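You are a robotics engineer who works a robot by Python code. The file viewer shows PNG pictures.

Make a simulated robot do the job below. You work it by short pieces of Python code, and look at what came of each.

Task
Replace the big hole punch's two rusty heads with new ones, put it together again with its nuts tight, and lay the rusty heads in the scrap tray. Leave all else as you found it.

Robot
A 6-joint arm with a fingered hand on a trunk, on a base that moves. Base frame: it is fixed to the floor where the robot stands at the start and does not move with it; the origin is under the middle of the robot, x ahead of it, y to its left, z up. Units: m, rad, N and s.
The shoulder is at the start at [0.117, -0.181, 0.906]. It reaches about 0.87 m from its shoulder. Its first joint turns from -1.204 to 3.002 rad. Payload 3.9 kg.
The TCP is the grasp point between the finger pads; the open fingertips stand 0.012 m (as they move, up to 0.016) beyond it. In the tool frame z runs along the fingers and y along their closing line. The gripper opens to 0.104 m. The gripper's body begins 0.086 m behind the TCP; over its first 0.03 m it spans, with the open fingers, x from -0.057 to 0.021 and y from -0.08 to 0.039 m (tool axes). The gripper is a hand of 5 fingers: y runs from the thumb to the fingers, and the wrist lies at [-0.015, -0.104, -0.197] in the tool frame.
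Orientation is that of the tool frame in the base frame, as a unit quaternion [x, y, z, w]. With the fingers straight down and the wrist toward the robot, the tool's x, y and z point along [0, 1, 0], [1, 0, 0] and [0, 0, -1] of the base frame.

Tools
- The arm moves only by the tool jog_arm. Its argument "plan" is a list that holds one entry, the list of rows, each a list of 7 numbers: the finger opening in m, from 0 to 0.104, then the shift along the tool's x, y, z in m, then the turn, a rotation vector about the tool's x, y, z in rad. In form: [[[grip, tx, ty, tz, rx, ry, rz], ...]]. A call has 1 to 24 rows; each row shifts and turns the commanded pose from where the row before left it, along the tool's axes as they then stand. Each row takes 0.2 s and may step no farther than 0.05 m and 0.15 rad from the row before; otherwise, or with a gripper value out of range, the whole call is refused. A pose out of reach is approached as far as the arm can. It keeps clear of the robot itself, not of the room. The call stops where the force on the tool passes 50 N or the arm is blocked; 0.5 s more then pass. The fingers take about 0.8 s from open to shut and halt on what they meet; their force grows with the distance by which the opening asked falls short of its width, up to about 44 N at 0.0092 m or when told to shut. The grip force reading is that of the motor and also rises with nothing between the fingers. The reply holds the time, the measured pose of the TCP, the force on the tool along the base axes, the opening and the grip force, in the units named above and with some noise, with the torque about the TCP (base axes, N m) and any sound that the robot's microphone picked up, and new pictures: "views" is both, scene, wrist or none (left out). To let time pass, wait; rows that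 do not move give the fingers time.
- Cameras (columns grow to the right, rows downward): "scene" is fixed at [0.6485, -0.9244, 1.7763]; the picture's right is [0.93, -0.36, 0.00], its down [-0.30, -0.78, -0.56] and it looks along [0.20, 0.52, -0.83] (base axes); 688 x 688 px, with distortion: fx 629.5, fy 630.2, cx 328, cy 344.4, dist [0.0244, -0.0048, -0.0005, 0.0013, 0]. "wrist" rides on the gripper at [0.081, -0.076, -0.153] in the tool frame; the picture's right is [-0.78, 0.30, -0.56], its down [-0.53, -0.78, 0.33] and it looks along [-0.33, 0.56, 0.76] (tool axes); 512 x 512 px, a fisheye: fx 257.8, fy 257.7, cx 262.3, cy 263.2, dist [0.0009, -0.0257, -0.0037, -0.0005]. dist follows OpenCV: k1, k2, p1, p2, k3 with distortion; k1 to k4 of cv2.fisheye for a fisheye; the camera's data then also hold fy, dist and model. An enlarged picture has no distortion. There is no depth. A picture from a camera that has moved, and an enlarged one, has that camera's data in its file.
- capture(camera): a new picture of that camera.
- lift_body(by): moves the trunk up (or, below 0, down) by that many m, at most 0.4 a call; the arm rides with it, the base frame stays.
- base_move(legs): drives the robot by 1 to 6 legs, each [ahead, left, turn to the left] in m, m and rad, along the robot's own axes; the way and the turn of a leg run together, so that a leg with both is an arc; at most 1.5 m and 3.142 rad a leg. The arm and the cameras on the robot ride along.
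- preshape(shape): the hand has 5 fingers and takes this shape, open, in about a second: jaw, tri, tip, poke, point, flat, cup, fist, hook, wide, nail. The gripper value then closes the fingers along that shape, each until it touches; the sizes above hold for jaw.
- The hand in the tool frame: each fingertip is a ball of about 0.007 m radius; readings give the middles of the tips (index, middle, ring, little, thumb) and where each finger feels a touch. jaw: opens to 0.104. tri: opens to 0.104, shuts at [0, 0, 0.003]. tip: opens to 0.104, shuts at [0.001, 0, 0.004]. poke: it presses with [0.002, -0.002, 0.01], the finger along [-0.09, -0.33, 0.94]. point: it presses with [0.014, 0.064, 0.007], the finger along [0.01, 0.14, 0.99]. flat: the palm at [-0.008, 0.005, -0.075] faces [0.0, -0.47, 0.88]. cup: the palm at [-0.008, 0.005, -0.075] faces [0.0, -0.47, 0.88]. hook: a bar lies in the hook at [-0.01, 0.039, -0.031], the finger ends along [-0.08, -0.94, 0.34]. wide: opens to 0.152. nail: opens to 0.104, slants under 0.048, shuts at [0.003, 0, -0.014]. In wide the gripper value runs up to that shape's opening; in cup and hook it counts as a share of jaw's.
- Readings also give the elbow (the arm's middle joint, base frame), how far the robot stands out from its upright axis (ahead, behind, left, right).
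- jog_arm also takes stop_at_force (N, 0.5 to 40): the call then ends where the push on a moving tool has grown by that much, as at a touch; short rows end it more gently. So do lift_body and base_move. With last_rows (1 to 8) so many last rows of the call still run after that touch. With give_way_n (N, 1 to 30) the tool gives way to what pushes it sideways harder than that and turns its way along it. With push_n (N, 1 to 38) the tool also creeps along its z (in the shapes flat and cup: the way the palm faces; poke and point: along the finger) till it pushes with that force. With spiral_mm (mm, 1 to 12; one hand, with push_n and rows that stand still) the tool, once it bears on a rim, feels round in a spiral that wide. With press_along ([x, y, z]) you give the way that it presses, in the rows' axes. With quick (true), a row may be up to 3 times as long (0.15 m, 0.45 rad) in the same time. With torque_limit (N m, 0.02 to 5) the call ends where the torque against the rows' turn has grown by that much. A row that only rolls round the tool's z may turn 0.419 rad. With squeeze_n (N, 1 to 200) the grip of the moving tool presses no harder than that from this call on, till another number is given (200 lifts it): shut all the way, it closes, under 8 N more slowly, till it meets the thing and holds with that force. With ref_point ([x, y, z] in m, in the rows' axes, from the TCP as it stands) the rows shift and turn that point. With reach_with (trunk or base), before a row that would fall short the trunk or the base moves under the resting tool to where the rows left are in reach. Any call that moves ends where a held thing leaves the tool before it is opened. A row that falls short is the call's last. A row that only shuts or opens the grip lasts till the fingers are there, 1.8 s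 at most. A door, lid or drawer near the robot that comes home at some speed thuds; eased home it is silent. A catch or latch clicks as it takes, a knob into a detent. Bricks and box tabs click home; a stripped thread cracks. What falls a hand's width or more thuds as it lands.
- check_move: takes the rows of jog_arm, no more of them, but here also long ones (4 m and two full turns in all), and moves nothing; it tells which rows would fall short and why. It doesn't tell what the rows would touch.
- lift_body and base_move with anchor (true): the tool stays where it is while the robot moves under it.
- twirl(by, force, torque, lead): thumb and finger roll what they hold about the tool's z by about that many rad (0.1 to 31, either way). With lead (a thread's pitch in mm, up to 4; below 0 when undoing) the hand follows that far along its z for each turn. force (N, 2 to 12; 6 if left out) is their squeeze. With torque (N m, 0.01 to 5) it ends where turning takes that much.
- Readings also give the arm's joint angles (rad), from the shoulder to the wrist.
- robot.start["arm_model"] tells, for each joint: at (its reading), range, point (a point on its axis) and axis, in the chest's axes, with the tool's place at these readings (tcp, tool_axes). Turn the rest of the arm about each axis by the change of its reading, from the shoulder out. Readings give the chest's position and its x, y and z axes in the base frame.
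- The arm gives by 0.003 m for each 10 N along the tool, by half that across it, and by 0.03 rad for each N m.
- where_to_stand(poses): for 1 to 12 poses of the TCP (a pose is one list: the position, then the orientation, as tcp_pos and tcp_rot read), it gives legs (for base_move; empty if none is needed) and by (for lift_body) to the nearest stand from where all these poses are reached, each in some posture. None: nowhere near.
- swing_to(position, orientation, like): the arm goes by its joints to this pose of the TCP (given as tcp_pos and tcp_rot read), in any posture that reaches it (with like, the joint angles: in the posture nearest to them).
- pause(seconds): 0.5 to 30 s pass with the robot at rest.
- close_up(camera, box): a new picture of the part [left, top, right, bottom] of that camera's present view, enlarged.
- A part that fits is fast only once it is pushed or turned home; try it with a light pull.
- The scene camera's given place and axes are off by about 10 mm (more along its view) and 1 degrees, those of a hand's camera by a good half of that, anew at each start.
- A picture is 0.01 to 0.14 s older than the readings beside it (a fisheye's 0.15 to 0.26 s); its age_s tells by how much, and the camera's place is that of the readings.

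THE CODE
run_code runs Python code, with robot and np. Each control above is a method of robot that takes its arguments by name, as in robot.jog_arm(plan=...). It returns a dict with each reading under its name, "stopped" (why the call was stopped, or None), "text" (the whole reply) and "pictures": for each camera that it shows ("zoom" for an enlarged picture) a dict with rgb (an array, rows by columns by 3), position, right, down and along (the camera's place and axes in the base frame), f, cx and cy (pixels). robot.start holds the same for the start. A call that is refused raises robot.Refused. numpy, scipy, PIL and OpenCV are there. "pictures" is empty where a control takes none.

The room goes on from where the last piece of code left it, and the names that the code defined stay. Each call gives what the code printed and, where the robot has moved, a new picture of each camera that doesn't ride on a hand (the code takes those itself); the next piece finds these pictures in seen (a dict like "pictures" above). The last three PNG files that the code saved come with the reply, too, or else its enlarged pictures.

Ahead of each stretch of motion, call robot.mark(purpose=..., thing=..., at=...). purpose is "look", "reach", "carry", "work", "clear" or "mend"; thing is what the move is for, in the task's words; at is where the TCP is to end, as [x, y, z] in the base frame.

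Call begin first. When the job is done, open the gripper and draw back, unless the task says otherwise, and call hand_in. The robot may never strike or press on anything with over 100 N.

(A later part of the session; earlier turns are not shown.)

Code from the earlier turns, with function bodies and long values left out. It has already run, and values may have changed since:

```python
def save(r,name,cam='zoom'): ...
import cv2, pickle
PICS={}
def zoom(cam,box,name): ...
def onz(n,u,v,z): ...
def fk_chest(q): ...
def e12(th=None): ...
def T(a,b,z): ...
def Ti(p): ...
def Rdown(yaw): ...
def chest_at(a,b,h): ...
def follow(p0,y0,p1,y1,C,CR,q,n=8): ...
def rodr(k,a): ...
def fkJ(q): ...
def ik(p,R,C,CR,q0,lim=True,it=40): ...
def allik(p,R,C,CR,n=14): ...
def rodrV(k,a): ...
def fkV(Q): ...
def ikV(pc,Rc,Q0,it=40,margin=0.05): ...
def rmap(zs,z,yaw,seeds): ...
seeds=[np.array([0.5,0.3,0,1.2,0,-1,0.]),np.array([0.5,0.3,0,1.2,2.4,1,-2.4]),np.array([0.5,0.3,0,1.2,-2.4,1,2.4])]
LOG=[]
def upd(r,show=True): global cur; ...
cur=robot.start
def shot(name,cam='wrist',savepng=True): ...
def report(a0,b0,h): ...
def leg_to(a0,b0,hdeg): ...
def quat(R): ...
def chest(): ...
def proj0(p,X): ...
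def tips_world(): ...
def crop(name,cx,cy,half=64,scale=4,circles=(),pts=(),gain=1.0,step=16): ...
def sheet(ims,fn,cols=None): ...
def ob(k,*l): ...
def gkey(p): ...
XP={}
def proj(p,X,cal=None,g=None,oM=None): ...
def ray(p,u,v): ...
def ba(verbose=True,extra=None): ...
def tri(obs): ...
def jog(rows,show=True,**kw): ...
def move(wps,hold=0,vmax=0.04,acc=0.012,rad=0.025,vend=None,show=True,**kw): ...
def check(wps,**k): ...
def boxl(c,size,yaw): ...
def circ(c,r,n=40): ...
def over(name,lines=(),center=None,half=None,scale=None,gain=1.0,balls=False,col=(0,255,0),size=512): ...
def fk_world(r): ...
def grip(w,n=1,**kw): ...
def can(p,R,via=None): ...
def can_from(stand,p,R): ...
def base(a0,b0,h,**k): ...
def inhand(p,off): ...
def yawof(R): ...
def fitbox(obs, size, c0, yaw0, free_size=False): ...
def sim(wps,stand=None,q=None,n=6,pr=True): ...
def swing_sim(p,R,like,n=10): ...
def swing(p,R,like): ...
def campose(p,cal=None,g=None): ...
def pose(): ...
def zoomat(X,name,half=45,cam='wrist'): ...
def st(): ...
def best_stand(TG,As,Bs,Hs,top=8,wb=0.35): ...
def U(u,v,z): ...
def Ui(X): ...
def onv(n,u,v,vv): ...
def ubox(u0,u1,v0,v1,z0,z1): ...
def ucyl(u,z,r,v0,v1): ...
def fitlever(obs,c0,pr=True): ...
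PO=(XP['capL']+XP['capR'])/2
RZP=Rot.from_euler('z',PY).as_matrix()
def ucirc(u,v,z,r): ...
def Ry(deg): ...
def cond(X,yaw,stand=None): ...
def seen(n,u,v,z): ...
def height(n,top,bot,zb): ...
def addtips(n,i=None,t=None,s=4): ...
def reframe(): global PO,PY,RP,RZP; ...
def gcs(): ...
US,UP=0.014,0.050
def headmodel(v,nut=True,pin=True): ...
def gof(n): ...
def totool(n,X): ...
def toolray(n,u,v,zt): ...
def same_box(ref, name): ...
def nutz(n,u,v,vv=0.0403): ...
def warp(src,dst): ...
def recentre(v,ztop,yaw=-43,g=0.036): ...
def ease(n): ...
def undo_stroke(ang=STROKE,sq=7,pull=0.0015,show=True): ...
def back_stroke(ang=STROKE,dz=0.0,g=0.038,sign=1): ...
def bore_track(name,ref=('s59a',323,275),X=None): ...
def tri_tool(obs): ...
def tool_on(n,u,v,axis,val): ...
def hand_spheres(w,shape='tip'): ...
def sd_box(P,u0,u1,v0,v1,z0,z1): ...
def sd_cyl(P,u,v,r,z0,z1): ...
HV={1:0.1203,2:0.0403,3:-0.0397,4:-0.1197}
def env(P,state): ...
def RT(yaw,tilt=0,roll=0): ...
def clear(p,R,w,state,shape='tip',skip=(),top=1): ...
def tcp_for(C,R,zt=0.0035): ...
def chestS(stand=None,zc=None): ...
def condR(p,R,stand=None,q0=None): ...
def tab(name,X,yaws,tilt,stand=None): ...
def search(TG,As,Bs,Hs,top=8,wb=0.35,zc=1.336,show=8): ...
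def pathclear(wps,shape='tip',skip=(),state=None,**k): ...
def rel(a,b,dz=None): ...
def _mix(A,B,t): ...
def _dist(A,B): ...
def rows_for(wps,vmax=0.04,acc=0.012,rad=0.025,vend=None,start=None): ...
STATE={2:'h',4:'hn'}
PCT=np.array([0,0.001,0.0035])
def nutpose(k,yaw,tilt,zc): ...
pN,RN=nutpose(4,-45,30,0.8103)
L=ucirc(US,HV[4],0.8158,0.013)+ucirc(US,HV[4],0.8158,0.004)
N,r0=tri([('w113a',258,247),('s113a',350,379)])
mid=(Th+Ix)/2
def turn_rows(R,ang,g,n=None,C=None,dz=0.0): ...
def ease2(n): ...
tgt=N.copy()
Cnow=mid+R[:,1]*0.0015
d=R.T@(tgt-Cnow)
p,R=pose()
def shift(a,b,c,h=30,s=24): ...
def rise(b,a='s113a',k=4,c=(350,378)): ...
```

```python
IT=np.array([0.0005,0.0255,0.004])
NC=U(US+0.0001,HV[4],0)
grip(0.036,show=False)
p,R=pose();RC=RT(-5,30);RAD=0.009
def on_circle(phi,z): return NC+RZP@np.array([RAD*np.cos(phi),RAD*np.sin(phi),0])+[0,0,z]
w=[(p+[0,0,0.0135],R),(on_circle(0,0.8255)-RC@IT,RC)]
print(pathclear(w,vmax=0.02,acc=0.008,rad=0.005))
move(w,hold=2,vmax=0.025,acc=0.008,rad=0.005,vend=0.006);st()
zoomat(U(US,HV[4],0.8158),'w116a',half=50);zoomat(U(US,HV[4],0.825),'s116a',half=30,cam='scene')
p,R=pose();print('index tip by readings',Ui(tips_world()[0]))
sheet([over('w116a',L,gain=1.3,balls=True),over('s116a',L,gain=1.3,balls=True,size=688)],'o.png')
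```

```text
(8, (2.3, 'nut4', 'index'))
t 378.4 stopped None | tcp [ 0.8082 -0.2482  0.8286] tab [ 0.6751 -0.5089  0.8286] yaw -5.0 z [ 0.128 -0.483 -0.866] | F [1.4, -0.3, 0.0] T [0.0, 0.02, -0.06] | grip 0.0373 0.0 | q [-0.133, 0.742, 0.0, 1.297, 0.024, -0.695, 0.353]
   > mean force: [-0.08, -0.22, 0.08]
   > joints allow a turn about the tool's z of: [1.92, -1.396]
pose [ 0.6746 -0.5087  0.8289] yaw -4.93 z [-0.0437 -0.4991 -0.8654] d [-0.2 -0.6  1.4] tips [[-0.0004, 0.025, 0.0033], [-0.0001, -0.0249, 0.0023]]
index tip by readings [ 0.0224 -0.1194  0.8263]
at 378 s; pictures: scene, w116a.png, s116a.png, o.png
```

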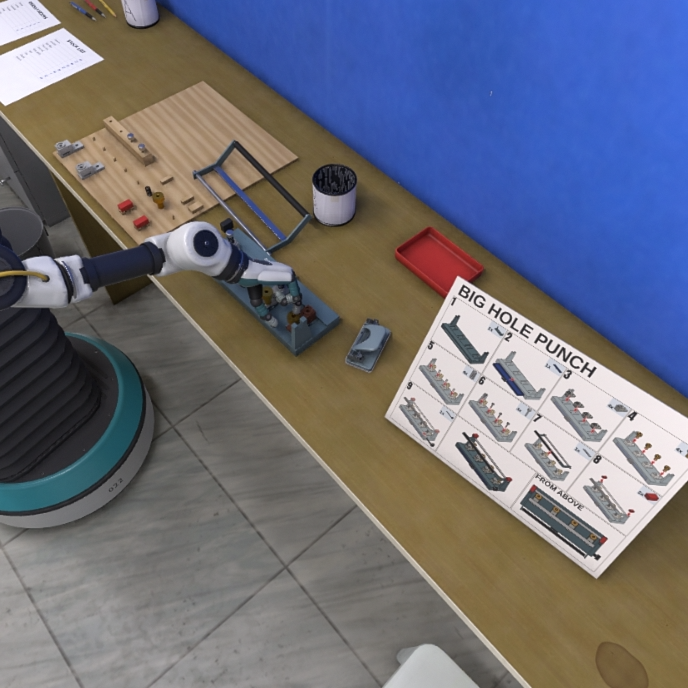

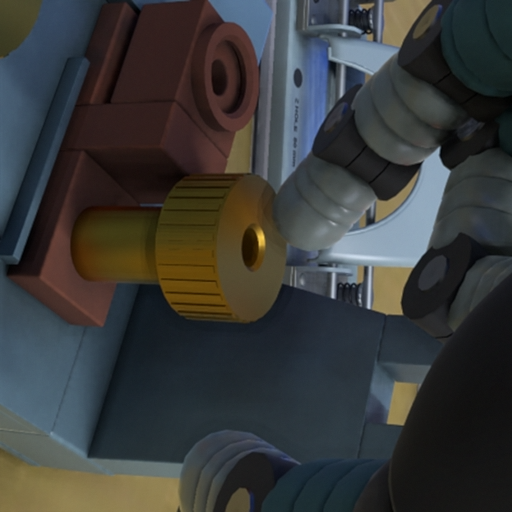

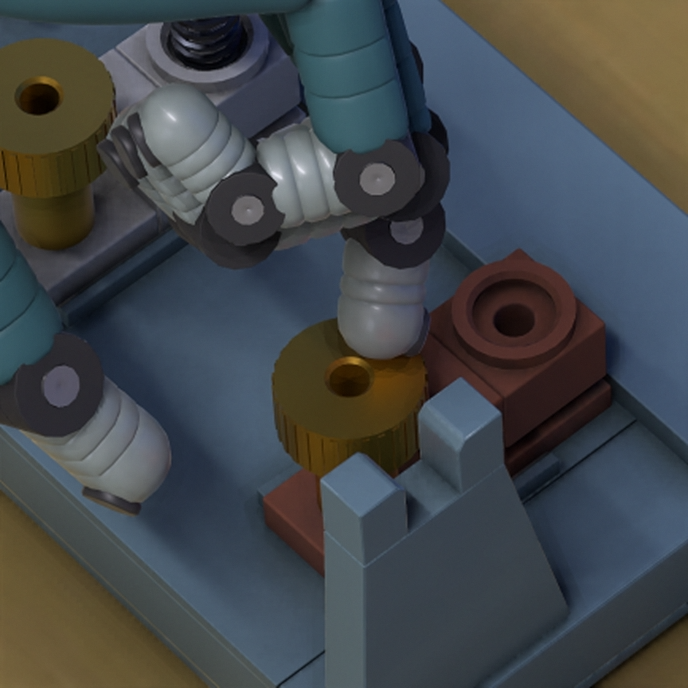

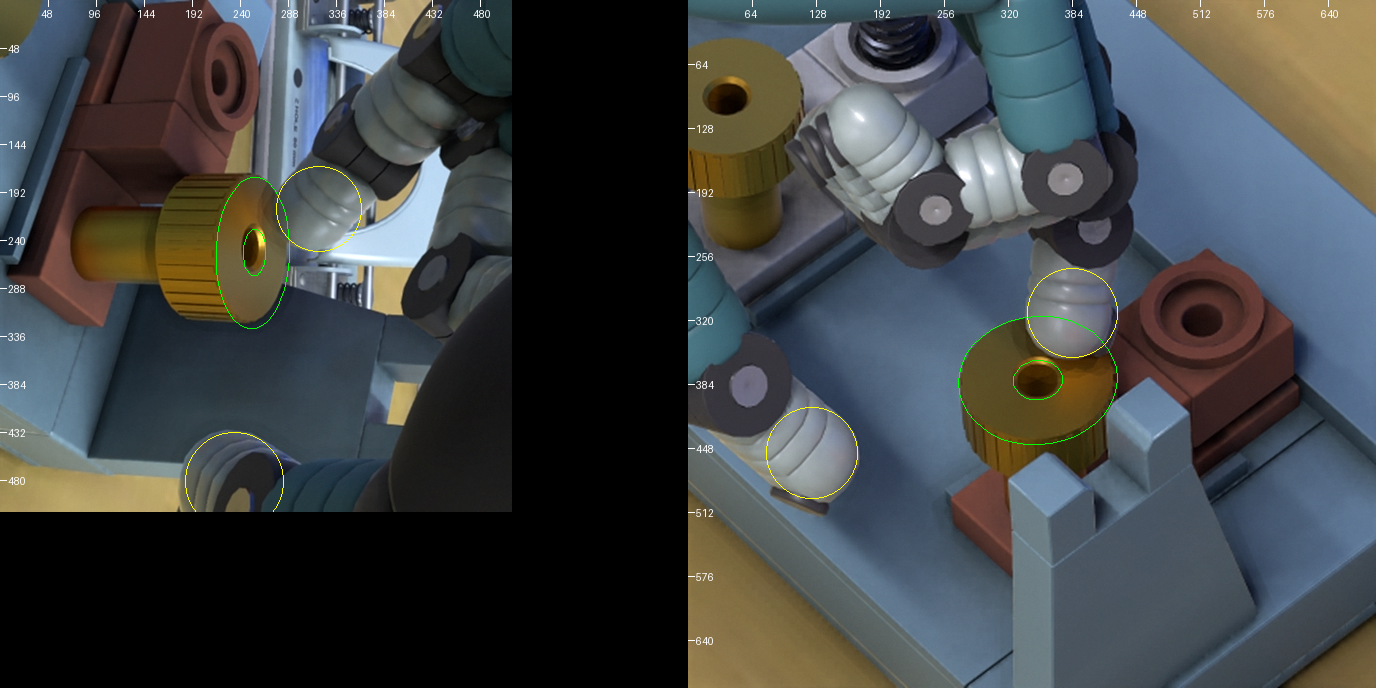

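```python
N1=tri([('w116a',253,247),('s116a',349,377)])[0];I1=tri([('w116a',317,209),('s116a',381,317)])[0]
dd=Ui(I1)-Ui(N1);print('tip rel nut',dd*1000)
PHI=[0.0]
def crank(turns,sign=1,first=None,still=0,push=2.5,n=12,g=0.036):
    p,R=pose();rows=[]
    if first is not None: rows.append([g]+[float(x) for x in R.T@first]+[0,0,0])
    rows+=[[g,0,0,0,0,0,0]]*still
    for i in range(int(round(turns*n))):
        a,b=PHI[0],PHI[0]+sign*2*np.pi/n;PHI[0]=b
        rows.append([g]+[float(x) for x in R.T@(on_circle(b,0)-on_circle(a,0))]+[0,0,0])
    return jog(rows,push_n=push,press_along=[float(x) for x in R.T@np.array([0,0,-1.])])
first=RZP@np.array([RAD-dd[0],-dd[1],-(dd[2]-0.0073)])
crank(1.5,first=first,still=2)
zoomat(U(US,HV[4],0.8158),'w117a',half=50);zoomat(U(US,HV[4],0.825),'s117a',half=30,cam='scene')
st();print(Ui(tips_world()[0]));print(rise('s117a'))
sheet([over('w117a',L,gain=1.3,balls=True),over('s117a',L,gain=1.3,balls=True,size=688)],'o.png')
```

```text
tip rel nut [ 7.471  -0.267  10.2597]
t 383.2 stopped None | tcp [ 0.7955 -0.2528  0.8276] tab [ 0.6616 -0.5089  0.8276] yaw -4.6 z [ 0.139 -0.476 -0.868] | F [4.4, 3.6, 4.7] T [0.04, -0.13, 0.06] | grip 0.0354 0.0 | q [-0.202, 0.764, 0.0, 1.34, 0.01, -0.675, 0.417]
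   > touch: [[0.0031, 0.0273, 0.0116], -, -, -, -]
   > joints allow a turn about the tool's z of: [1.92, -1.571]
pose [ 0.6612 -0.508   0.8272] yaw -4.66 z [-0.0332 -0.4953 -0.8681] d [2.1 0.4 1.8] tips [[-0.0004, 0.025, 0.0033], [0.0003, -0.0263, 0.0032]]
[ 0.009  -0.1181  0.8248]
rise -5.60 mm, side 39.48 px, match 0.30
at 383 s; pictures: scene, w117a.png, s117a.png, o.png
```

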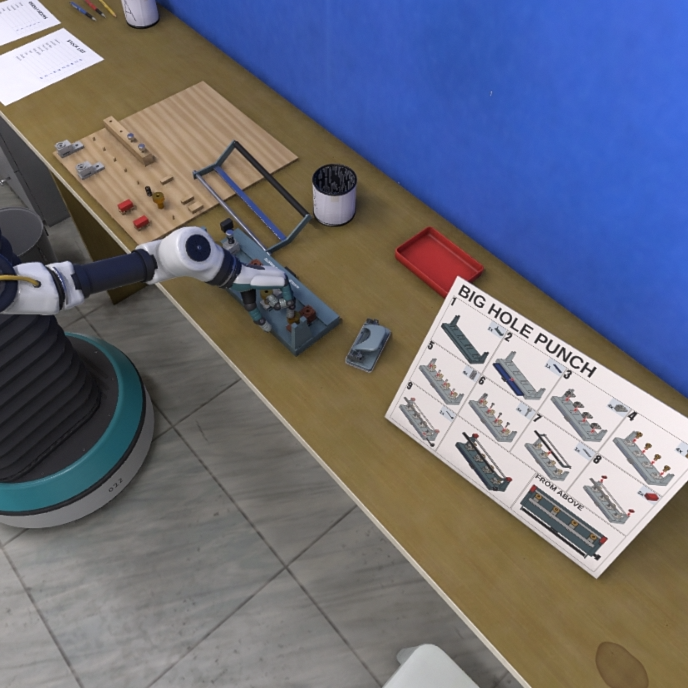

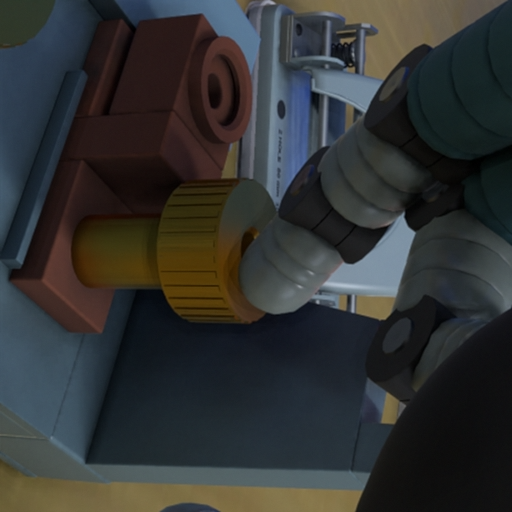

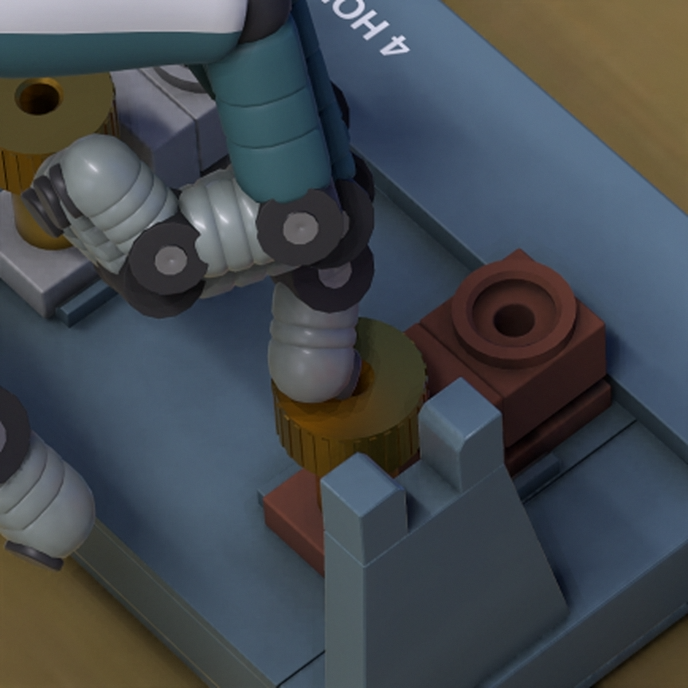

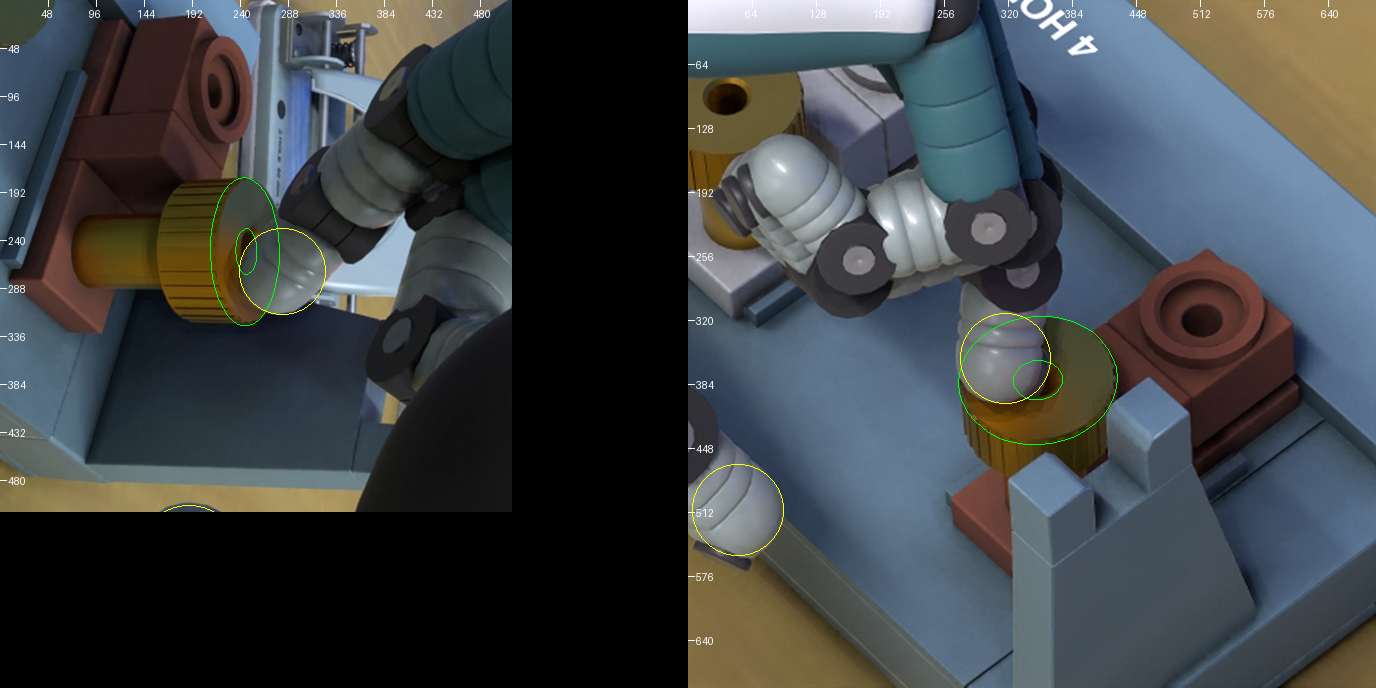

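```python
sheet([crop(n,352,410,88,4,gain=2.2) for n in ('s116a','s117a')],'o.png')
for n in ('s114a','s115a','s116a','s117a'):
    a=PICS[n]['rgb'].astype(float);print(n,[ (np.argmax(np.diff((a[455:490,u-1:u+2,2]-a[455:490,u-1:u+2,0]).mean(1)))+455) for u in (296,300,304,308)], a[425:445,345:365].mean((1,2)).round(0))
```

```text
s114a [np.int64(462), np.int64(465), np.int64(466), np.int64(470)] [59. 59. 59. 59. 58. 58. 59. 58. 58. 58. 58. 59. 56. 51. 42. 40. 44. 43. 40. 38.]
s115a [np.int64(461), np.int64(462), np.int64(462), np.int64(465)] [49. 49. 49. 49. 50. 50. 50. 50. 50. 50. 49. 49. 47. 43. 40. 38. 38. 37. 36. 35.]
s116a [np.int64(462), np.int64(464), np.int64(466), np.int64(470)] [50. 50. 50. 50. 50. 50. 51. 50. 50. 50. 50. 49. 47. 43. 39. 37. 37. 36. 35. 35.]
s117a [np.int64(461), np.int64(465), np.int64(465), np.int64(470)] [49. 49. 48. 48. 48. 47. 47. 47. 47. 46. 45. 46. 43. 39. 35. 35. 36. 34. 32. 31.]
at 383 s; pictures: o.png
```

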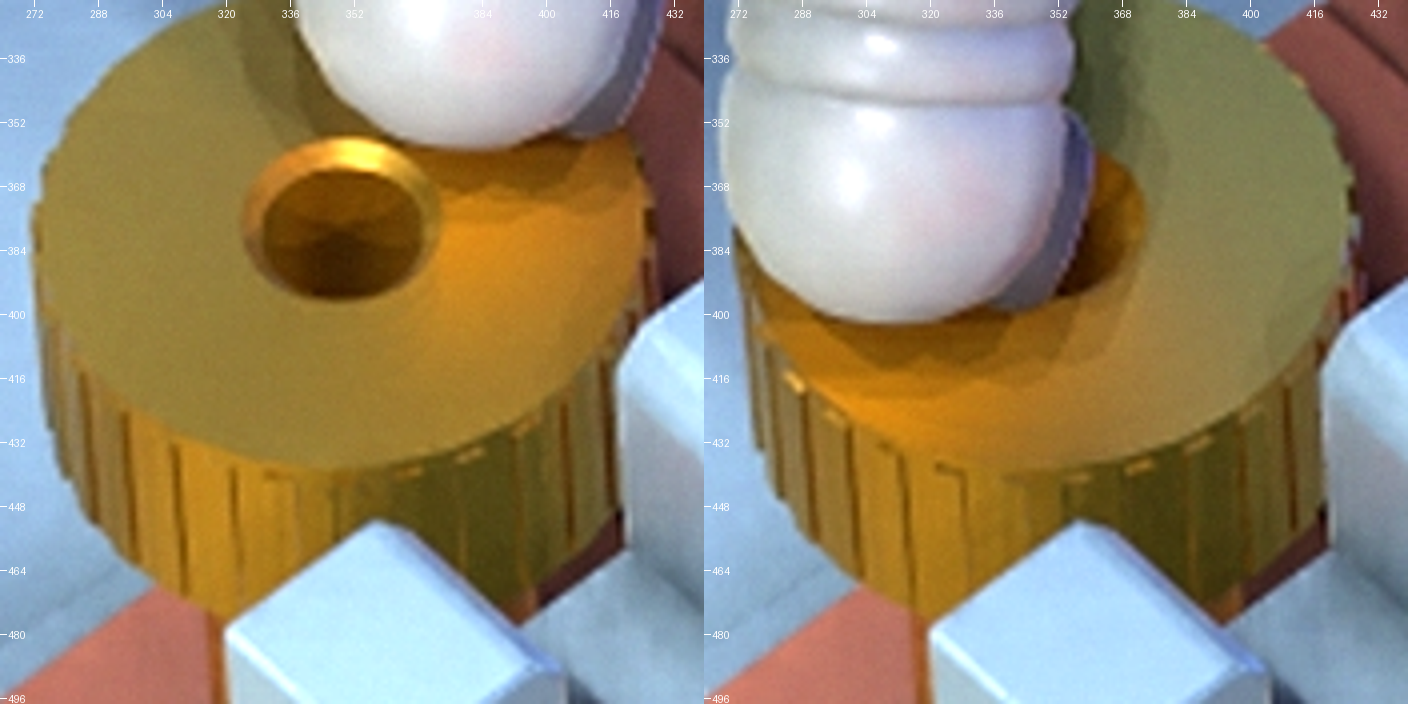

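```python
for L_ in LOG[:6]:
    print(L_.get('chest position'),L_.get('robot x, y, heading'),L_.get('trunk travel left (down, up)'))
C,CR=chestS()
for dz in (0,-0.06,-0.12):
  for tl in (30,35):
    q=np.array(cur['joint angles']);o=[]
    for y in (-50,-25,0,15,30,42):
        pp,RR=nutpose(4,y,tl,0.8105);q,e=ik(pp,RR,C+[0,0,dz],CR,q,it=80);o.append('%d:%.3f q5 %.2f q6 %.2f'%(y,np.linalg.svd(fkJ(q)[2])[1][-1] if e<1e-3 else -e,q[4],q[5]))
    print(dz,tl,' | '.join(o))
  for y in (50,70,90,110):
    q,e=ik(XP['peg8']+[0,0,0.03],RT(y,30),C+[0,0,dz],CR,seeds[0],it=80);print('   peg8',y,round(e,4),round(q[1]+0.4*q[0],2),end='')
  print()
```

```text
[-0.0301, -0.0044, 1.3363] [-0.0005, -0.0025, -0.001] [-0.44, 0.017]
[0.1776, 0.1103, 1.3359] [0.198, 0.1263, 0.524] [-0.44, 0.017]
[0.1786, 0.1093, 1.3358] [0.198, 0.1263, 0.524] [-0.44, 0.017]
[0.1785, 0.1092, 1.3358] [0.198, 0.1263, 0.524] [-0.44, 0.017]
[0.1784, 0.1096, 1.3358] [0.198, 0.1263, 0.524] [-0.44, 0.017]
[0.1783, 0.1096, 1.3358] [0.198, 0.1263, 0.524] [-0.44, 0.017]
0 30 -50:0.048 q5 -0.40 q6 -1.05 | -25:0.078 q5 -0.21 q6 -0.86 | 0:0.058 q5 0.09 q6 -0.58 | 15:0.044 q5 0.45 q6 -0.44 | 30:0.034 q5 1.05 q6 -0.41 | 42:0.034 q5 1.57 q6 -0.52
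0 35 -50:0.035 q5 -0.53 q6 -1.03 | -25:0.073 q5 -0.34 q6 -0.87 | 0:0.057 q5 -0.09 q6 -0.58 | 15:0.043 q5 0.22 q6 -0.40 | 30:0.031 q5 0.84 q6 -0.33 | 42:0.028 q5 1.52 q6 -0.40
   peg8 50 0.0 -0.07   peg8 70 0.0 0.1   peg8 90 0.0 0.26   peg8 110 0.0 0.38
-0.06 30 -50:0.069 q5 -0.28 q6 -1.27 | -25:0.086 q5 -0.08 q6 -1.05 | 0:0.067 q5 0.18 q6 -0.72 | 15:0.048 q5 0.44 q6 -0.51 | 30:0.033 q5 0.94 q6 -0.38 | 42:0.030 q5 1.56 q6 -0.42
-0.06 35 -50:0.063 q5 -0.38 q6 -1.28 | -25:0.086 q5 -0.20 q6 -1.07 | 0:0.070 q5 0.03 q6 -0.74 | 15:0.050 q5 0.24 q6 -0.51 | 30:0.033 q5 0.67 q6 -0.32 | 42:0.022 q5 1.40 q6 -0.29
   peg8 50 0.0 -0.08   peg8 70 0.0 0.12   peg8 90 0.0 0.31   peg8 110 0.0 0.44
-0.12 30 -50:0.074 q5 -0.19 q6 -1.45 | -25:0.072 q5 0.04 q6 -1.21 | 0:0.047 q5 0.29 q6 -0.80 | 15:0.023 q5 0.39 q6 -0.46 | 30:0.007 q5 0.45 q6 -0.11 | 42:0.008 q5 0.77 q6 0.16
-0.12 35 -50:0.073 q5 -0.30 q6 -1.45 | -25:0.077 q5 -0.08 q6 -1.23 | 0:0.054 q5 0.15 q6 -0.85 | 15:0.029 q5 0.22 q6 -0.52 | 30:0.007 q5 0.09 q6 -0.13 | 42:0.006 q5 0.39 q6 0.09
   peg8 50 0.0 -0.07   peg8 70 0.0 0.17   peg8 90 0.0 0.39   peg8 110 0.0 0.52
at 383 s; pictures: none, as the robot has not moved
```

```python
robot.mark(purpose='work',thing='nut of the second rusty head',at=[float(x) for x in pN])
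p,R=pose();p1,R1=nutpose(4,-47,30,0.8098)
w=[(p+[0,0,0.005],R,0.036),(p1+[0,0,0.018],R1,0.036),(p1,R1,0.036)]
print(pathclear(w,vmax=0.035,acc=0.01,rad=0.006,vend=0.005))
move(w,hold=1,vmax=0.035,acc=0.01,rad=0.006,vend=0.005);st()
def pinchC(): p,R=pose();return (Ui(p+R@PCT)-[US,HV[4],0]).round(4)
print('pinch centre rel. stud',pinchC())
zoomat(U(US,HV[4],0.8158),'w118a',half=50);zoomat(U(US,HV[4],0.825),'s118a',half=30,cam='scene');print(rise('s118a'))
sheet([over('w118a',L,gain=1.3,balls=True),over('s118a',L,gain=1.3,balls=True,size=688)],'o.png')
```

```text
(10, (3.3, 'nut4', 'index'))
t 386.3 stopped None | tcp [ 0.8227 -0.2468  0.8107] tab [ 0.6892 -0.5126  0.8107] yaw -47.4 z [-0.24  -0.451 -0.86 ] | F [-0.5, -1.3, 0.5] T [0.03, 0.01, 0.0] | grip 0.0332 0.0 | q [0.389, 0.517, 0.0, 0.719, -0.377, -1.054, 0.813]
   > joints allow a turn about the tool's z of: [0.349, -1.047]
pose [ 0.6886 -0.5127  0.8105] yaw -47.50 z [-0.3805 -0.3393 -0.8603] d [ 0.1 -1.4 -0.8] tips [[-0.0004, 0.025, 0.0033], [0.0003, -0.0263, 0.0032]]
pinch centre rel. stud [-0.0031 -0.0011  0.8075]
rise 0.09 mm, side -0.26 px, match 0.99
at 386 s; pictures: scene, w118a.png, s118a.png, o.png
```

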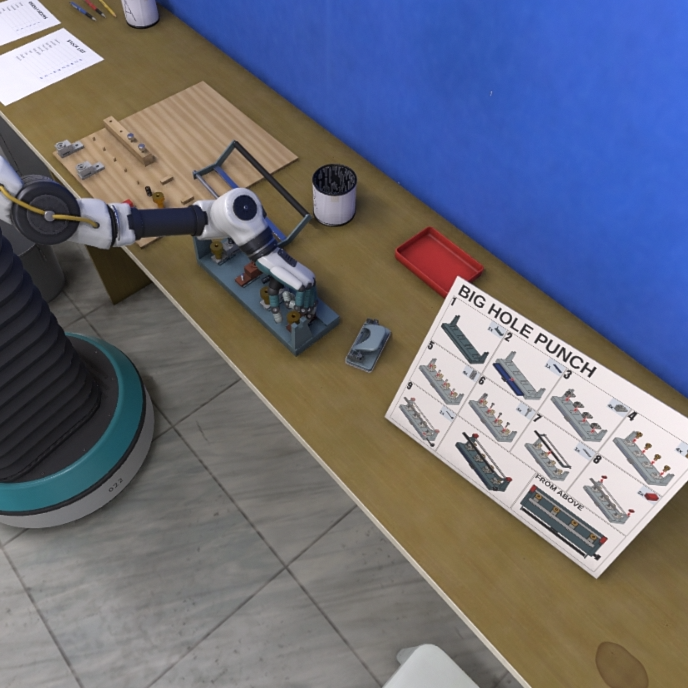

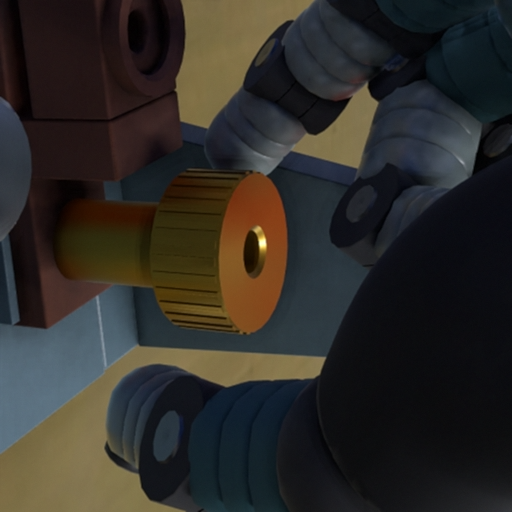

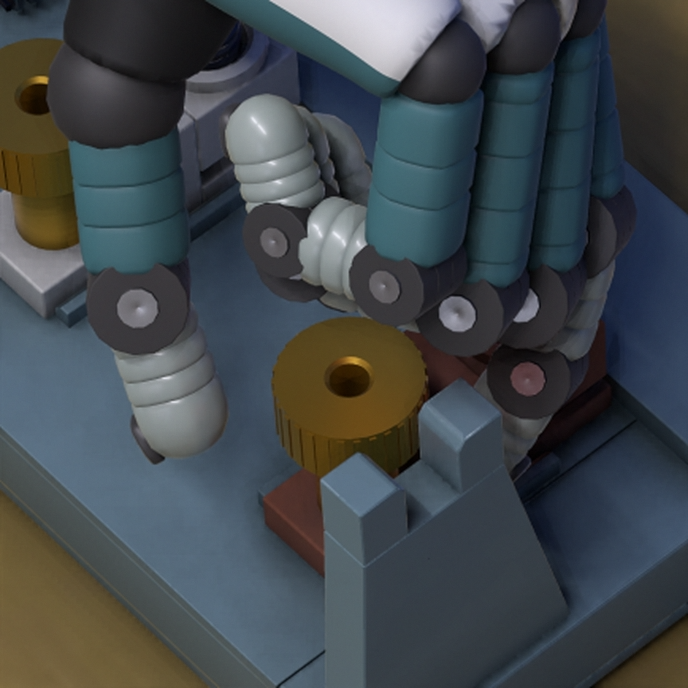

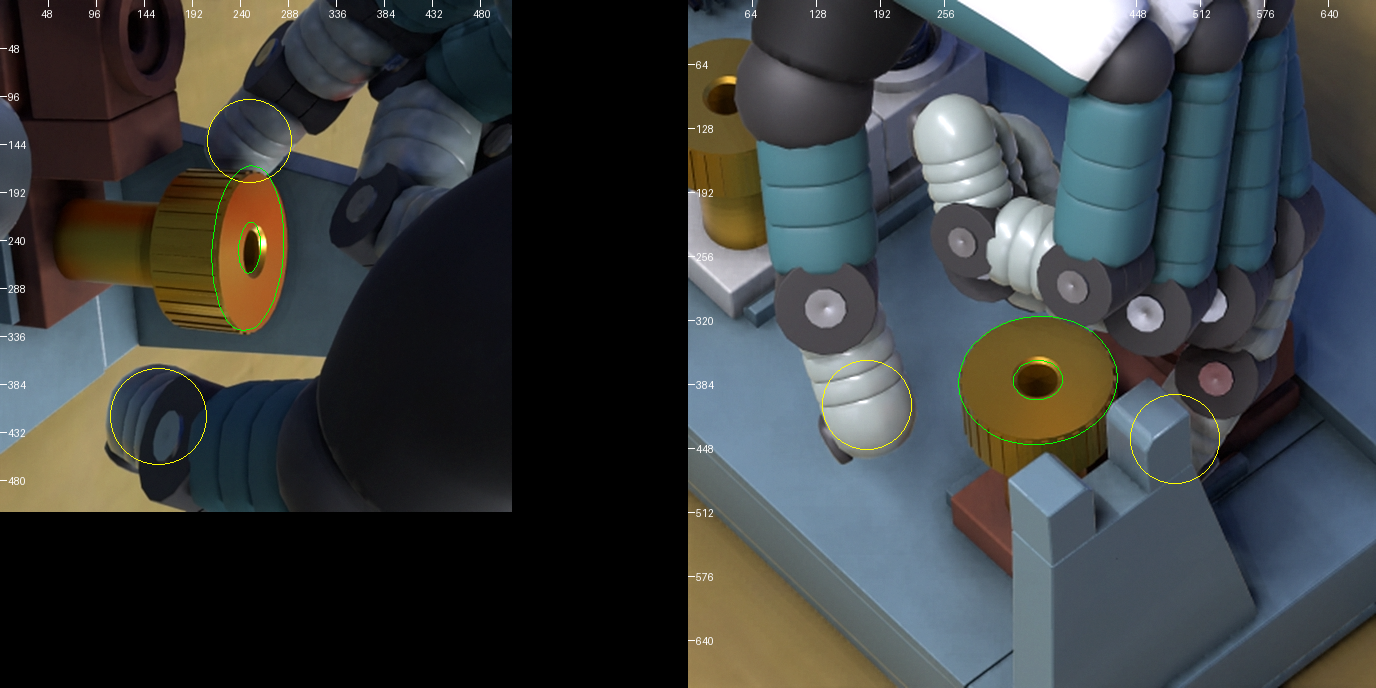

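```python
p,R=pose();c=pinchC();d=R.T@(RZP@(np.array([0,0,0.810])-c))
ANG=np.radians(75)
def cycle(R,sign=1,pre=None,dz=0.0002,g=0.036,sq=8,ang=None,back=True):
    ang=ANG if ang is None else ang
    if pre is not None: jog([[g]+[float(x) for x in pre]+[0,0,0]],show=False)
    rows=[[0.0,0,0,0,0,0,0]]+turn_rows(R,sign*ang,0.0,n=10,dz=sign*dz)
    if back: rows+=[[g,0,0,0,0,0,0]]+turn_rows(R,-sign*ang,g,n=10)
    return jog(rows,show=False,squeeze_n=sq)
RREF=RT(0,30)
print(len(turn_rows(RREF,ANG,0,n=10)))
r=cycle(RREF,pre=d,back=False);upd(r);print(pinchC())
zoomat(U(US,HV[4],0.825),'s119a',half=30,cam='scene');print(rise('s119a'))
r=jog([[0.036,0,0,0,0,0,0]]+turn_rows(RREF,-ANG,0.036,n=10));print(pinchC())
zoomat(U(US,HV[4],0.825),'s120a',half=30,cam='scene');print(rise('s120a'))
```

```text
10
t 390.4 stopped None | tcp [ 0.8243 -0.2481  0.8116] tab [ 0.6903 -0.5143  0.8116] yaw 27.6 z [ 0.366 -0.343 -0.865] | F [0.7, -0.1, -0.5] T [0.02, 0.02, 0.0] | grip 0.0205 3.3 | q [-0.148, 0.867, 0.0, 1.227, 0.916, -0.401, -0.749]
   > touch: [[-0.0002, 0.0124, 0.004], -, -, -, [0.0001, -0.0102, 0.003]]
   > joints allow a turn about the tool's z of: [0.0, -1.047]
[ 0.0012 -0.0018  0.8097]
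rise 0.27 mm, side 0.58 px, match 0.92
t 393.8 stopped None | tcp [ 0.8261 -0.2449  0.8126] tab [ 0.6931 -0.5119  0.8126] yaw -47.2 z [-0.237 -0.445 -0.863] | F [0.0, -0.3, -0.2] T [0.01, 0.0, 0.0] | grip 0.0348 0.1 | q [0.396, 0.517, 0.0, 0.721, -0.374, -1.054, 0.806]
   > joints allow a turn about the tool's z of: [0.349, -1.047]
[ 0.0011 -0.0005  0.81  ]
rise 0.26 mm, side -0.02 px, match 0.98
at 394 s; pictures: scene, s119a.png, s120a.png
```

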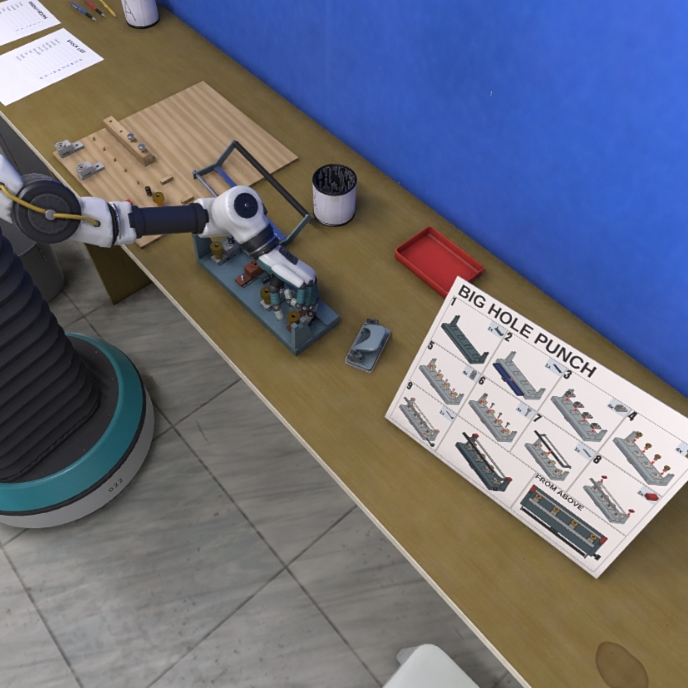

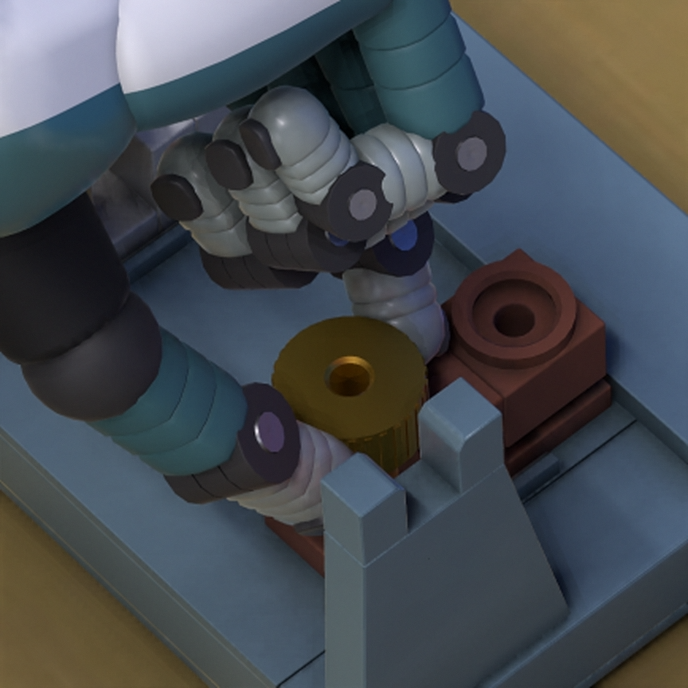

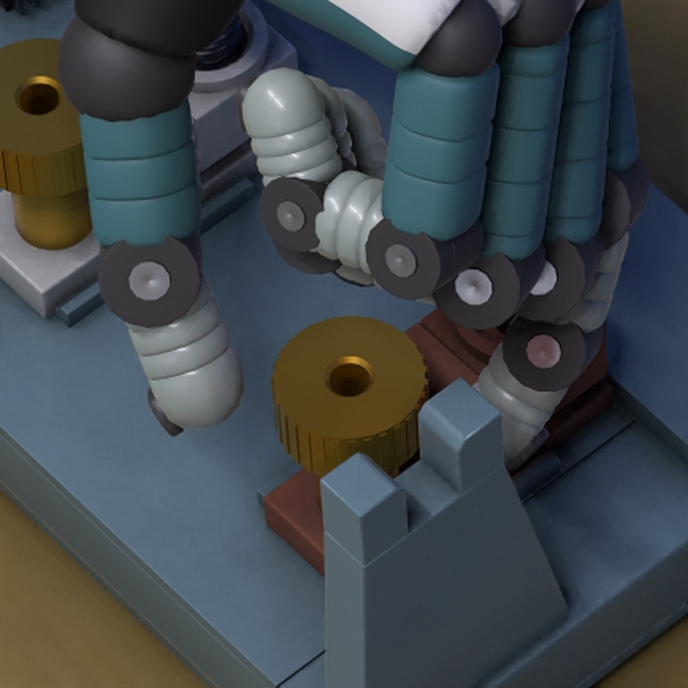

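```python
def rise_v(b,a='s113a',k=4,c=(350,378)):
    d,q=shift(a,b,c);X=U(US,HV[k],0.8158);e=(proj(a,X+[0,0,0.001])-proj(a,X))[0]
    return d@e/(e@e),(d[0]*e[1]-d[1]*e[0])/np.linalg.norm(e),q
def cyc(sign=1,corr=np.zeros(3),dz=0.00018,g=0.036,sq=8,ang=None,back=True,Rr=None):
    ang=ANG if ang is None else ang;p,R=pose();Rr=RREF if Rr is None else Rr
    rows=[[0.0,0,0,0,0,0,0]]+turn_rows(Rr,sign*ang,0.0,n=10,dz=sign*dz)
    if back:
        b=turn_rows(Rr,-sign*ang,g,n=10);c=R.T@corr
        for k in (-1,-2): b[k][1:4]=[b[k][1+j]+float(c[j])/2 for j in range(3)]
        rows+=[[g,0,0,0,0,0,0]]+b
    return jog(rows,show=False,squeeze_n=sq)
corr=RZP@np.array([-0.001,0.001,0]);h=0.26
for i in range(8):
    r=cyc(1,corr);c=pinchC()
    zoomat(U(US,HV[4],0.825),'tmp',half=30,cam='scene');h,sd,q=rise_v('tmp')
    print(i,r['clock'],r['stopped'],'rise %.2f side %.1f q %.2f'%(h,sd,q),c,r['force'])
    e=np.array([0,0.0003,0.8101+h/1000])-c;corr=RZP@(e*0.5*(np.abs(e)>0.0009))
    if r['stopped'] or q<0.8 or abs(sd)>2: break
```

```text
0 400.2 None rise 0.46 side 0.2 q 0.99 [-0.0012 -0.0009  0.8103] [0.3, 0.0, -0.2]
1 406.6 None rise 0.62 side -0.3 q 0.98 [ 0.0002 -0.0007  0.8102] [-0.1, 0.4, -0.4]
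2 413.1 None rise 0.83 side -0.1 q 0.99 [ 0.0003 -0.0009  0.8103] [0.0, -0.2, 0.2]
3 419.5 None rise 1.00 side 0.2 q 0.98 [ 0.0018 -0.0006  0.8106] [-0.3, 0.1, 0.6]
4 426.1 None rise 1.19 side -0.3 q 0.98 [ 0.0011 -0.001   0.8124] [0.7, 0.0, -0.3]
5 432.6 None rise 1.36 side -0.1 q 0.99 [-0.0001 -0.0014  0.8117] [-0.4, -0.4, 0.9]
6 438.7 None rise 1.62 side 0.2 q 0.98 [ 0.0003 -0.0003  0.813 ] [0.1, -0.1, -0.1]
7 445.0 None rise 1.71 side -0.2 q 0.98 [ 0.0006 -0.001   0.812 ] [-0.5, 0.0, 0.6]
at 445 s; pictures: scene, tmp.png
```

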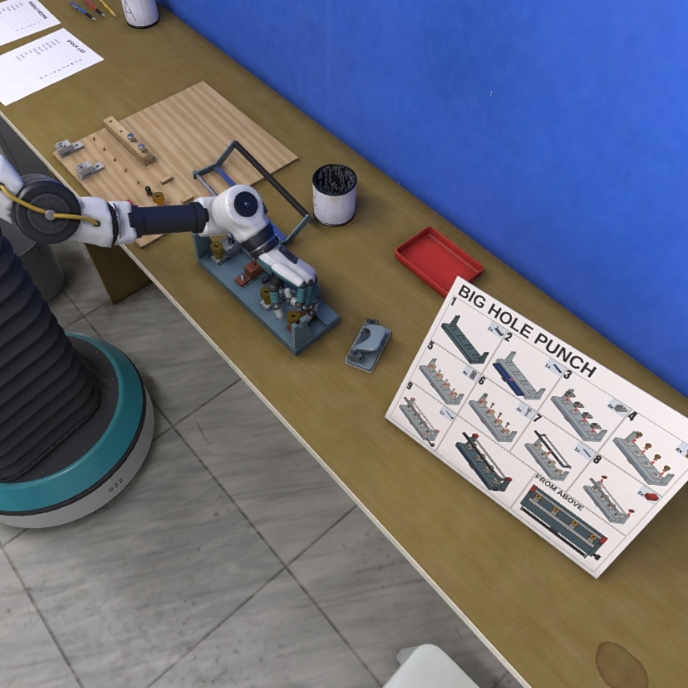

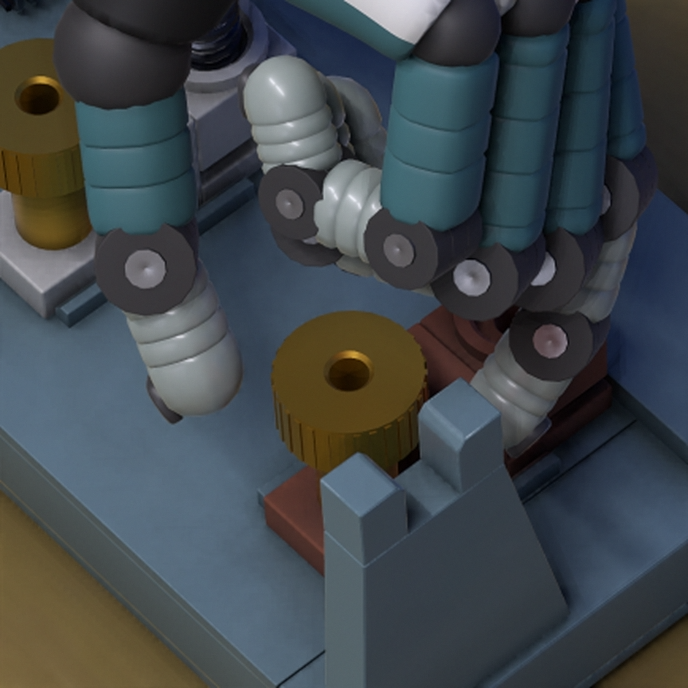

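```python
ANG=np.radians(82);print(len(turn_rows(RREF,ANG,0,n=10)))
for i in range(13):
    r=cyc(1,corr,dz=0.0002);c=pinchC()
    zoomat(U(US,HV[4],0.825),'tmp',half=30,cam='scene');h0=h;h,sd,q=rise_v('tmp')
    print(i,r['clock'],r['stopped'],'rise %.2f side %.1f q %.2f'%(h,sd,q),c,r['force'])
    e=np.array([0,0.0,0.8101+h/1000])-c;corr=RZP@(e*0.5*(np.abs(e)>0.0009))
    if r['stopped'] or q<0.8 or abs(sd)>2 or h>4.25: break
```

```text
11
0 451.9 None rise 1.95 side -0.1 q 0.98 [ 0.0027 -0.001   0.8122] [-0.1, 0.2, 0.0]
1 458.7 None rise 2.19 side 0.1 q 0.98 [ 0.0004 -0.0003  0.8119] [-0.8, -0.6, 0.1]
2 465.6 None rise 2.40 side 0.2 q 0.98 [0.0016 0.0009 0.8124] [-0.4, -0.1, 0.6]
3 472.6 None rise 2.56 side -0.3 q 0.98 [ 0.0007 -0.0002  0.8125] [-1.0, -0.1, 0.1]
4 479.1 None rise 2.80 side -0.2 q 0.98 [0.0026 0.0009 0.8122] [0.2, 0.1, -0.2]
5 486.0 None rise 3.01 side 0.1 q 0.98 [0.0019 0.0002 0.8124] [0.0, 0.3, 0.2]
6 493.2 None rise 3.23 side 0.2 q 0.98 [0.0015 0.0002 0.8118] [0.2, 0.2, -0.2]
7 499.9 None rise 3.42 side -0.3 q 0.98 [0.0013 0.0006 0.8129] [1.0, -0.6, -0.7]
8 506.4 None rise 3.62 side -0.2 q 0.98 [0.0009 0.0012 0.8135] [-0.3, 0.9, 0.3]
9 513.2 None rise 3.86 side -0.0 q 0.98 [0.0017 0.     0.8136] [-1.1, 0.0, -0.5]
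10 519.7 None rise 4.05 side 1.7 q 0.97 [ 0.0012 -0.0004  0.8126] [1.4, 0.3, 0.1]
11 526.3 None rise 4.18 side 2.0 q 0.98 [0.0021 0.0003 0.8142] [-0.2, 0.2, -0.3]
12 533.0 None rise 4.16 side 1.5 q 0.98 [0.0018 0.0017 0.814 ] [0.2, -0.3, 0.6]
at 533 s; pictures: scene, tmp.png
```

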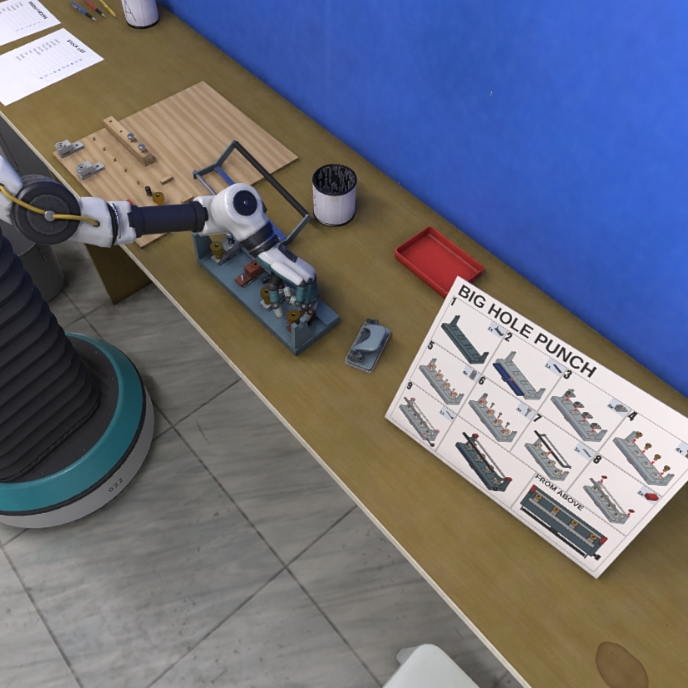

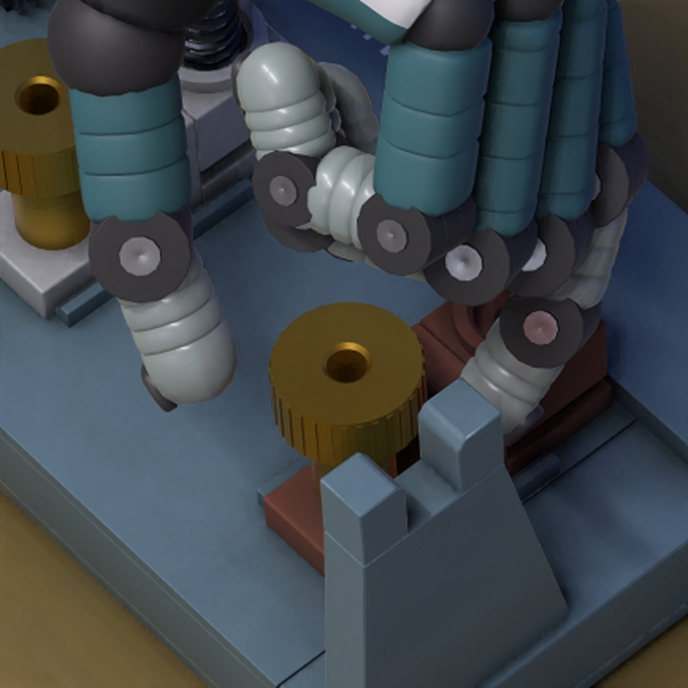

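```python
BOARD={'nut7':1,'spr6':1,'capA':1,'capB':1,'lever':1,'new1':1,'new2':1}
def sd_cap(P,A,B,r):
    d=B-A;t=np.clip((P-A)@d/(d@d),0,1);return np.linalg.norm(P-A-t[:,None]*d,axis=1)-r
_env0=env
def env(P,state):
    D=_env0(P,state);W=P@RZP.T+PO;e1,e2=e12();Q=np.c_[W@e1,W@e2,W[:,2]]
    D['table']=sd_box(Q,0.56,1.175,-1.5,1.5,0.72,0.7505)
    D['board']=sd_box(Q,0.583,1.02,-0.124,0.30,0.75,0.758)
    D['rack']=sd_box(Q,0.720,0.744,0.082,0.276,0.75,0.7865)
    D['cup']=sd_cyl(Q,0.972,-0.305,0.046,0.75,0.855)
    D['small']=sd_box(Q,0.71,0.85,-0.70,-0.60,0.75,0.81)
    for k in range(3,9):
        x=Ti(XP['peg%d'%k]);D['peg%d'%k]=sd_cyl(Q,x[0],x[1],0.003,0.75,0.769)
        if BOARD.get('nut%d'%k): D['nutpeg%d'%k]=np.minimum(sd_cyl(Q,x[0],x[1],0.013,0.7805,0.7925),sd_cyl(Q,x[0],x[1],0.0068,0.75,0.79))
        if BOARD.get('spr%d'%k): D['sprpeg%d'%k]=sd_cyl(Q,x[0],x[1],0.0075,0.75,0.7805)
    for k in (3,4):
        if BOARD.get('pin%d'%k,1): x=Ti(XP['hole%d'%k]);D['rackpin%d'%k]=sd_cyl(Q,x[0],x[1],0.0085,0.78,0.802)
    for k,(a,b) in (('capA',(0.615,-0.073)),('capB',(0.616,-0.007))):
        D[k]=sd_box(Q,a-0.015,a+0.015,b-0.016,b+0.016,0.75,0.778 if BOARD.get(k) else 0.766)
    for k,b in (('new1',0.16),('new2',0.26)):
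        if BOARD.get(k): D[k]=np.minimum(sd_box(Q,0.588,0.625,b-0.013,b+0.013,0.75,0.786),sd_box(Q,0.588,0.65,b-0.013,b+0.013,0.75,0.765))
    if BOARD.get('lever'): D['lever']=sd_box(Q,0.755,0.90,-0.335,0.0,0.75,0.79)
    return D
for tl in (30,):
    for y in range(40,140,10):
        R_=RT(y,tl);pp=np.r_[XP['peg8'][:2],0.787]-R_@PCT
        print(y,clear(pp,R_,0.036,STATE,top=2,skip=('nutpeg8','peg8')),np.round(condR(pp,R_)[:2],3))
```

```text
40 [(10.7, 'nutpeg7', 'index'), (21.3, 'board', 'index')] [ 0.074 -0.141]
50 [(5.8, 'nutpeg7', 'index'), (21.3, 'board', 'index')] [ 0.082 -0.074]
60 [(1.8, 'nutpeg7', 'index'), (21.3, 'board', 'index')] [0.085 0.007]
70 [(-0.9, 'nutpeg7', 'index'), (21.3, 'board', 'index')] [0.083 0.096]
80 [(-1.8, 'nutpeg7', 'index'), (20.9, 'peg7', 'index')] [0.081 0.184]
90 [(-1.1, 'nutpeg7', 'index'), (20.2, 'peg7', 'index')] [0.082 0.263]
100 [(1.6, 'nutpeg7', 'index'), (20.7, 'peg7', 'index')] [0.085 0.329]
110 [(5.6, 'nutpeg7', 'index'), (21.3, 'board', 'index')] [0.089 0.38 ]
120 [(9.5, 'nutpeg7', 'index'), (21.3, 'board', 'index')] [0.088 0.416]
130 [(13.2, 'nutpeg7', 'index'), (21.3, 'board', 'index')] [0.08 0.44]
at 533 s; pictures: none, as the robot has not moved
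```

```python
p,R=pose();c=pinchC();e=np.array([0,0,0.8142])-c;print(c,e)
R120=RT(118,30);P8=XP['peg8'].copy()
robot.mark(purpose='work',thing='nut of the second rusty head',at=[float(x) for x in p])
d=R.T@(RZP@(e*0.7))
jog([[0.03]+[float(x) for x in d]+[0,0,0],[0.0,0,0,0,0,0,0]]+turn_rows(RREF,np.radians(42),0.0,dz=0.0005),squeeze_n=7,show=False)
robot.mark(purpose='carry',thing='nut of the second rusty head',at=[float(x) for x in P8+[0,0,0.02]])
p,R=pose()
move([(p+[0,0,0.022],R)],hold=2,vmax=0.006,acc=0.002,vend=0.005,stop_at_force=4)
st()
zoomat(U(US,HV[4],0.825),'w121a',half=55);zoomat(U(US,HV[4],0.825),'s121a',half=30,cam='scene')
```

```text
[0.0018 0.0017 0.814 ] [-0.0018 -0.0017  0.0002]
t 538.4 stopped None | tcp [ 0.8242 -0.2474  0.8395] tab [ 0.6904 -0.5136  0.8395] yaw -5.3 z [ 0.119 -0.491 -0.863] | F [-0.2, 0.0, -0.5] T [0.01, 0.04, 0.0] | grip 0.0167 6.7 | q [-0.065, 0.74, 0.0, 1.272, 0.059, -0.738, 0.283]
   > mean force: [0.07, 0.07, -0.69]
   > touch: [[0.0016, 0.0113, 0.0038], -, -, -, [-0.0001, -0.0119, 0.0036]]
   > joints allow a turn about the tool's z of: [1.745, -1.396]
pose [ 0.6907 -0.5132  0.8397] yaw -5.21 z [-0.0548 -0.5027 -0.8627] d [-0.2  1.3  0.8] tips [[0.0005, 0.016, 0.0042], [0.0008, -0.0175, 0.0027]]
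at 538 s; pictures: scene, w121a.png, s121a.png
```

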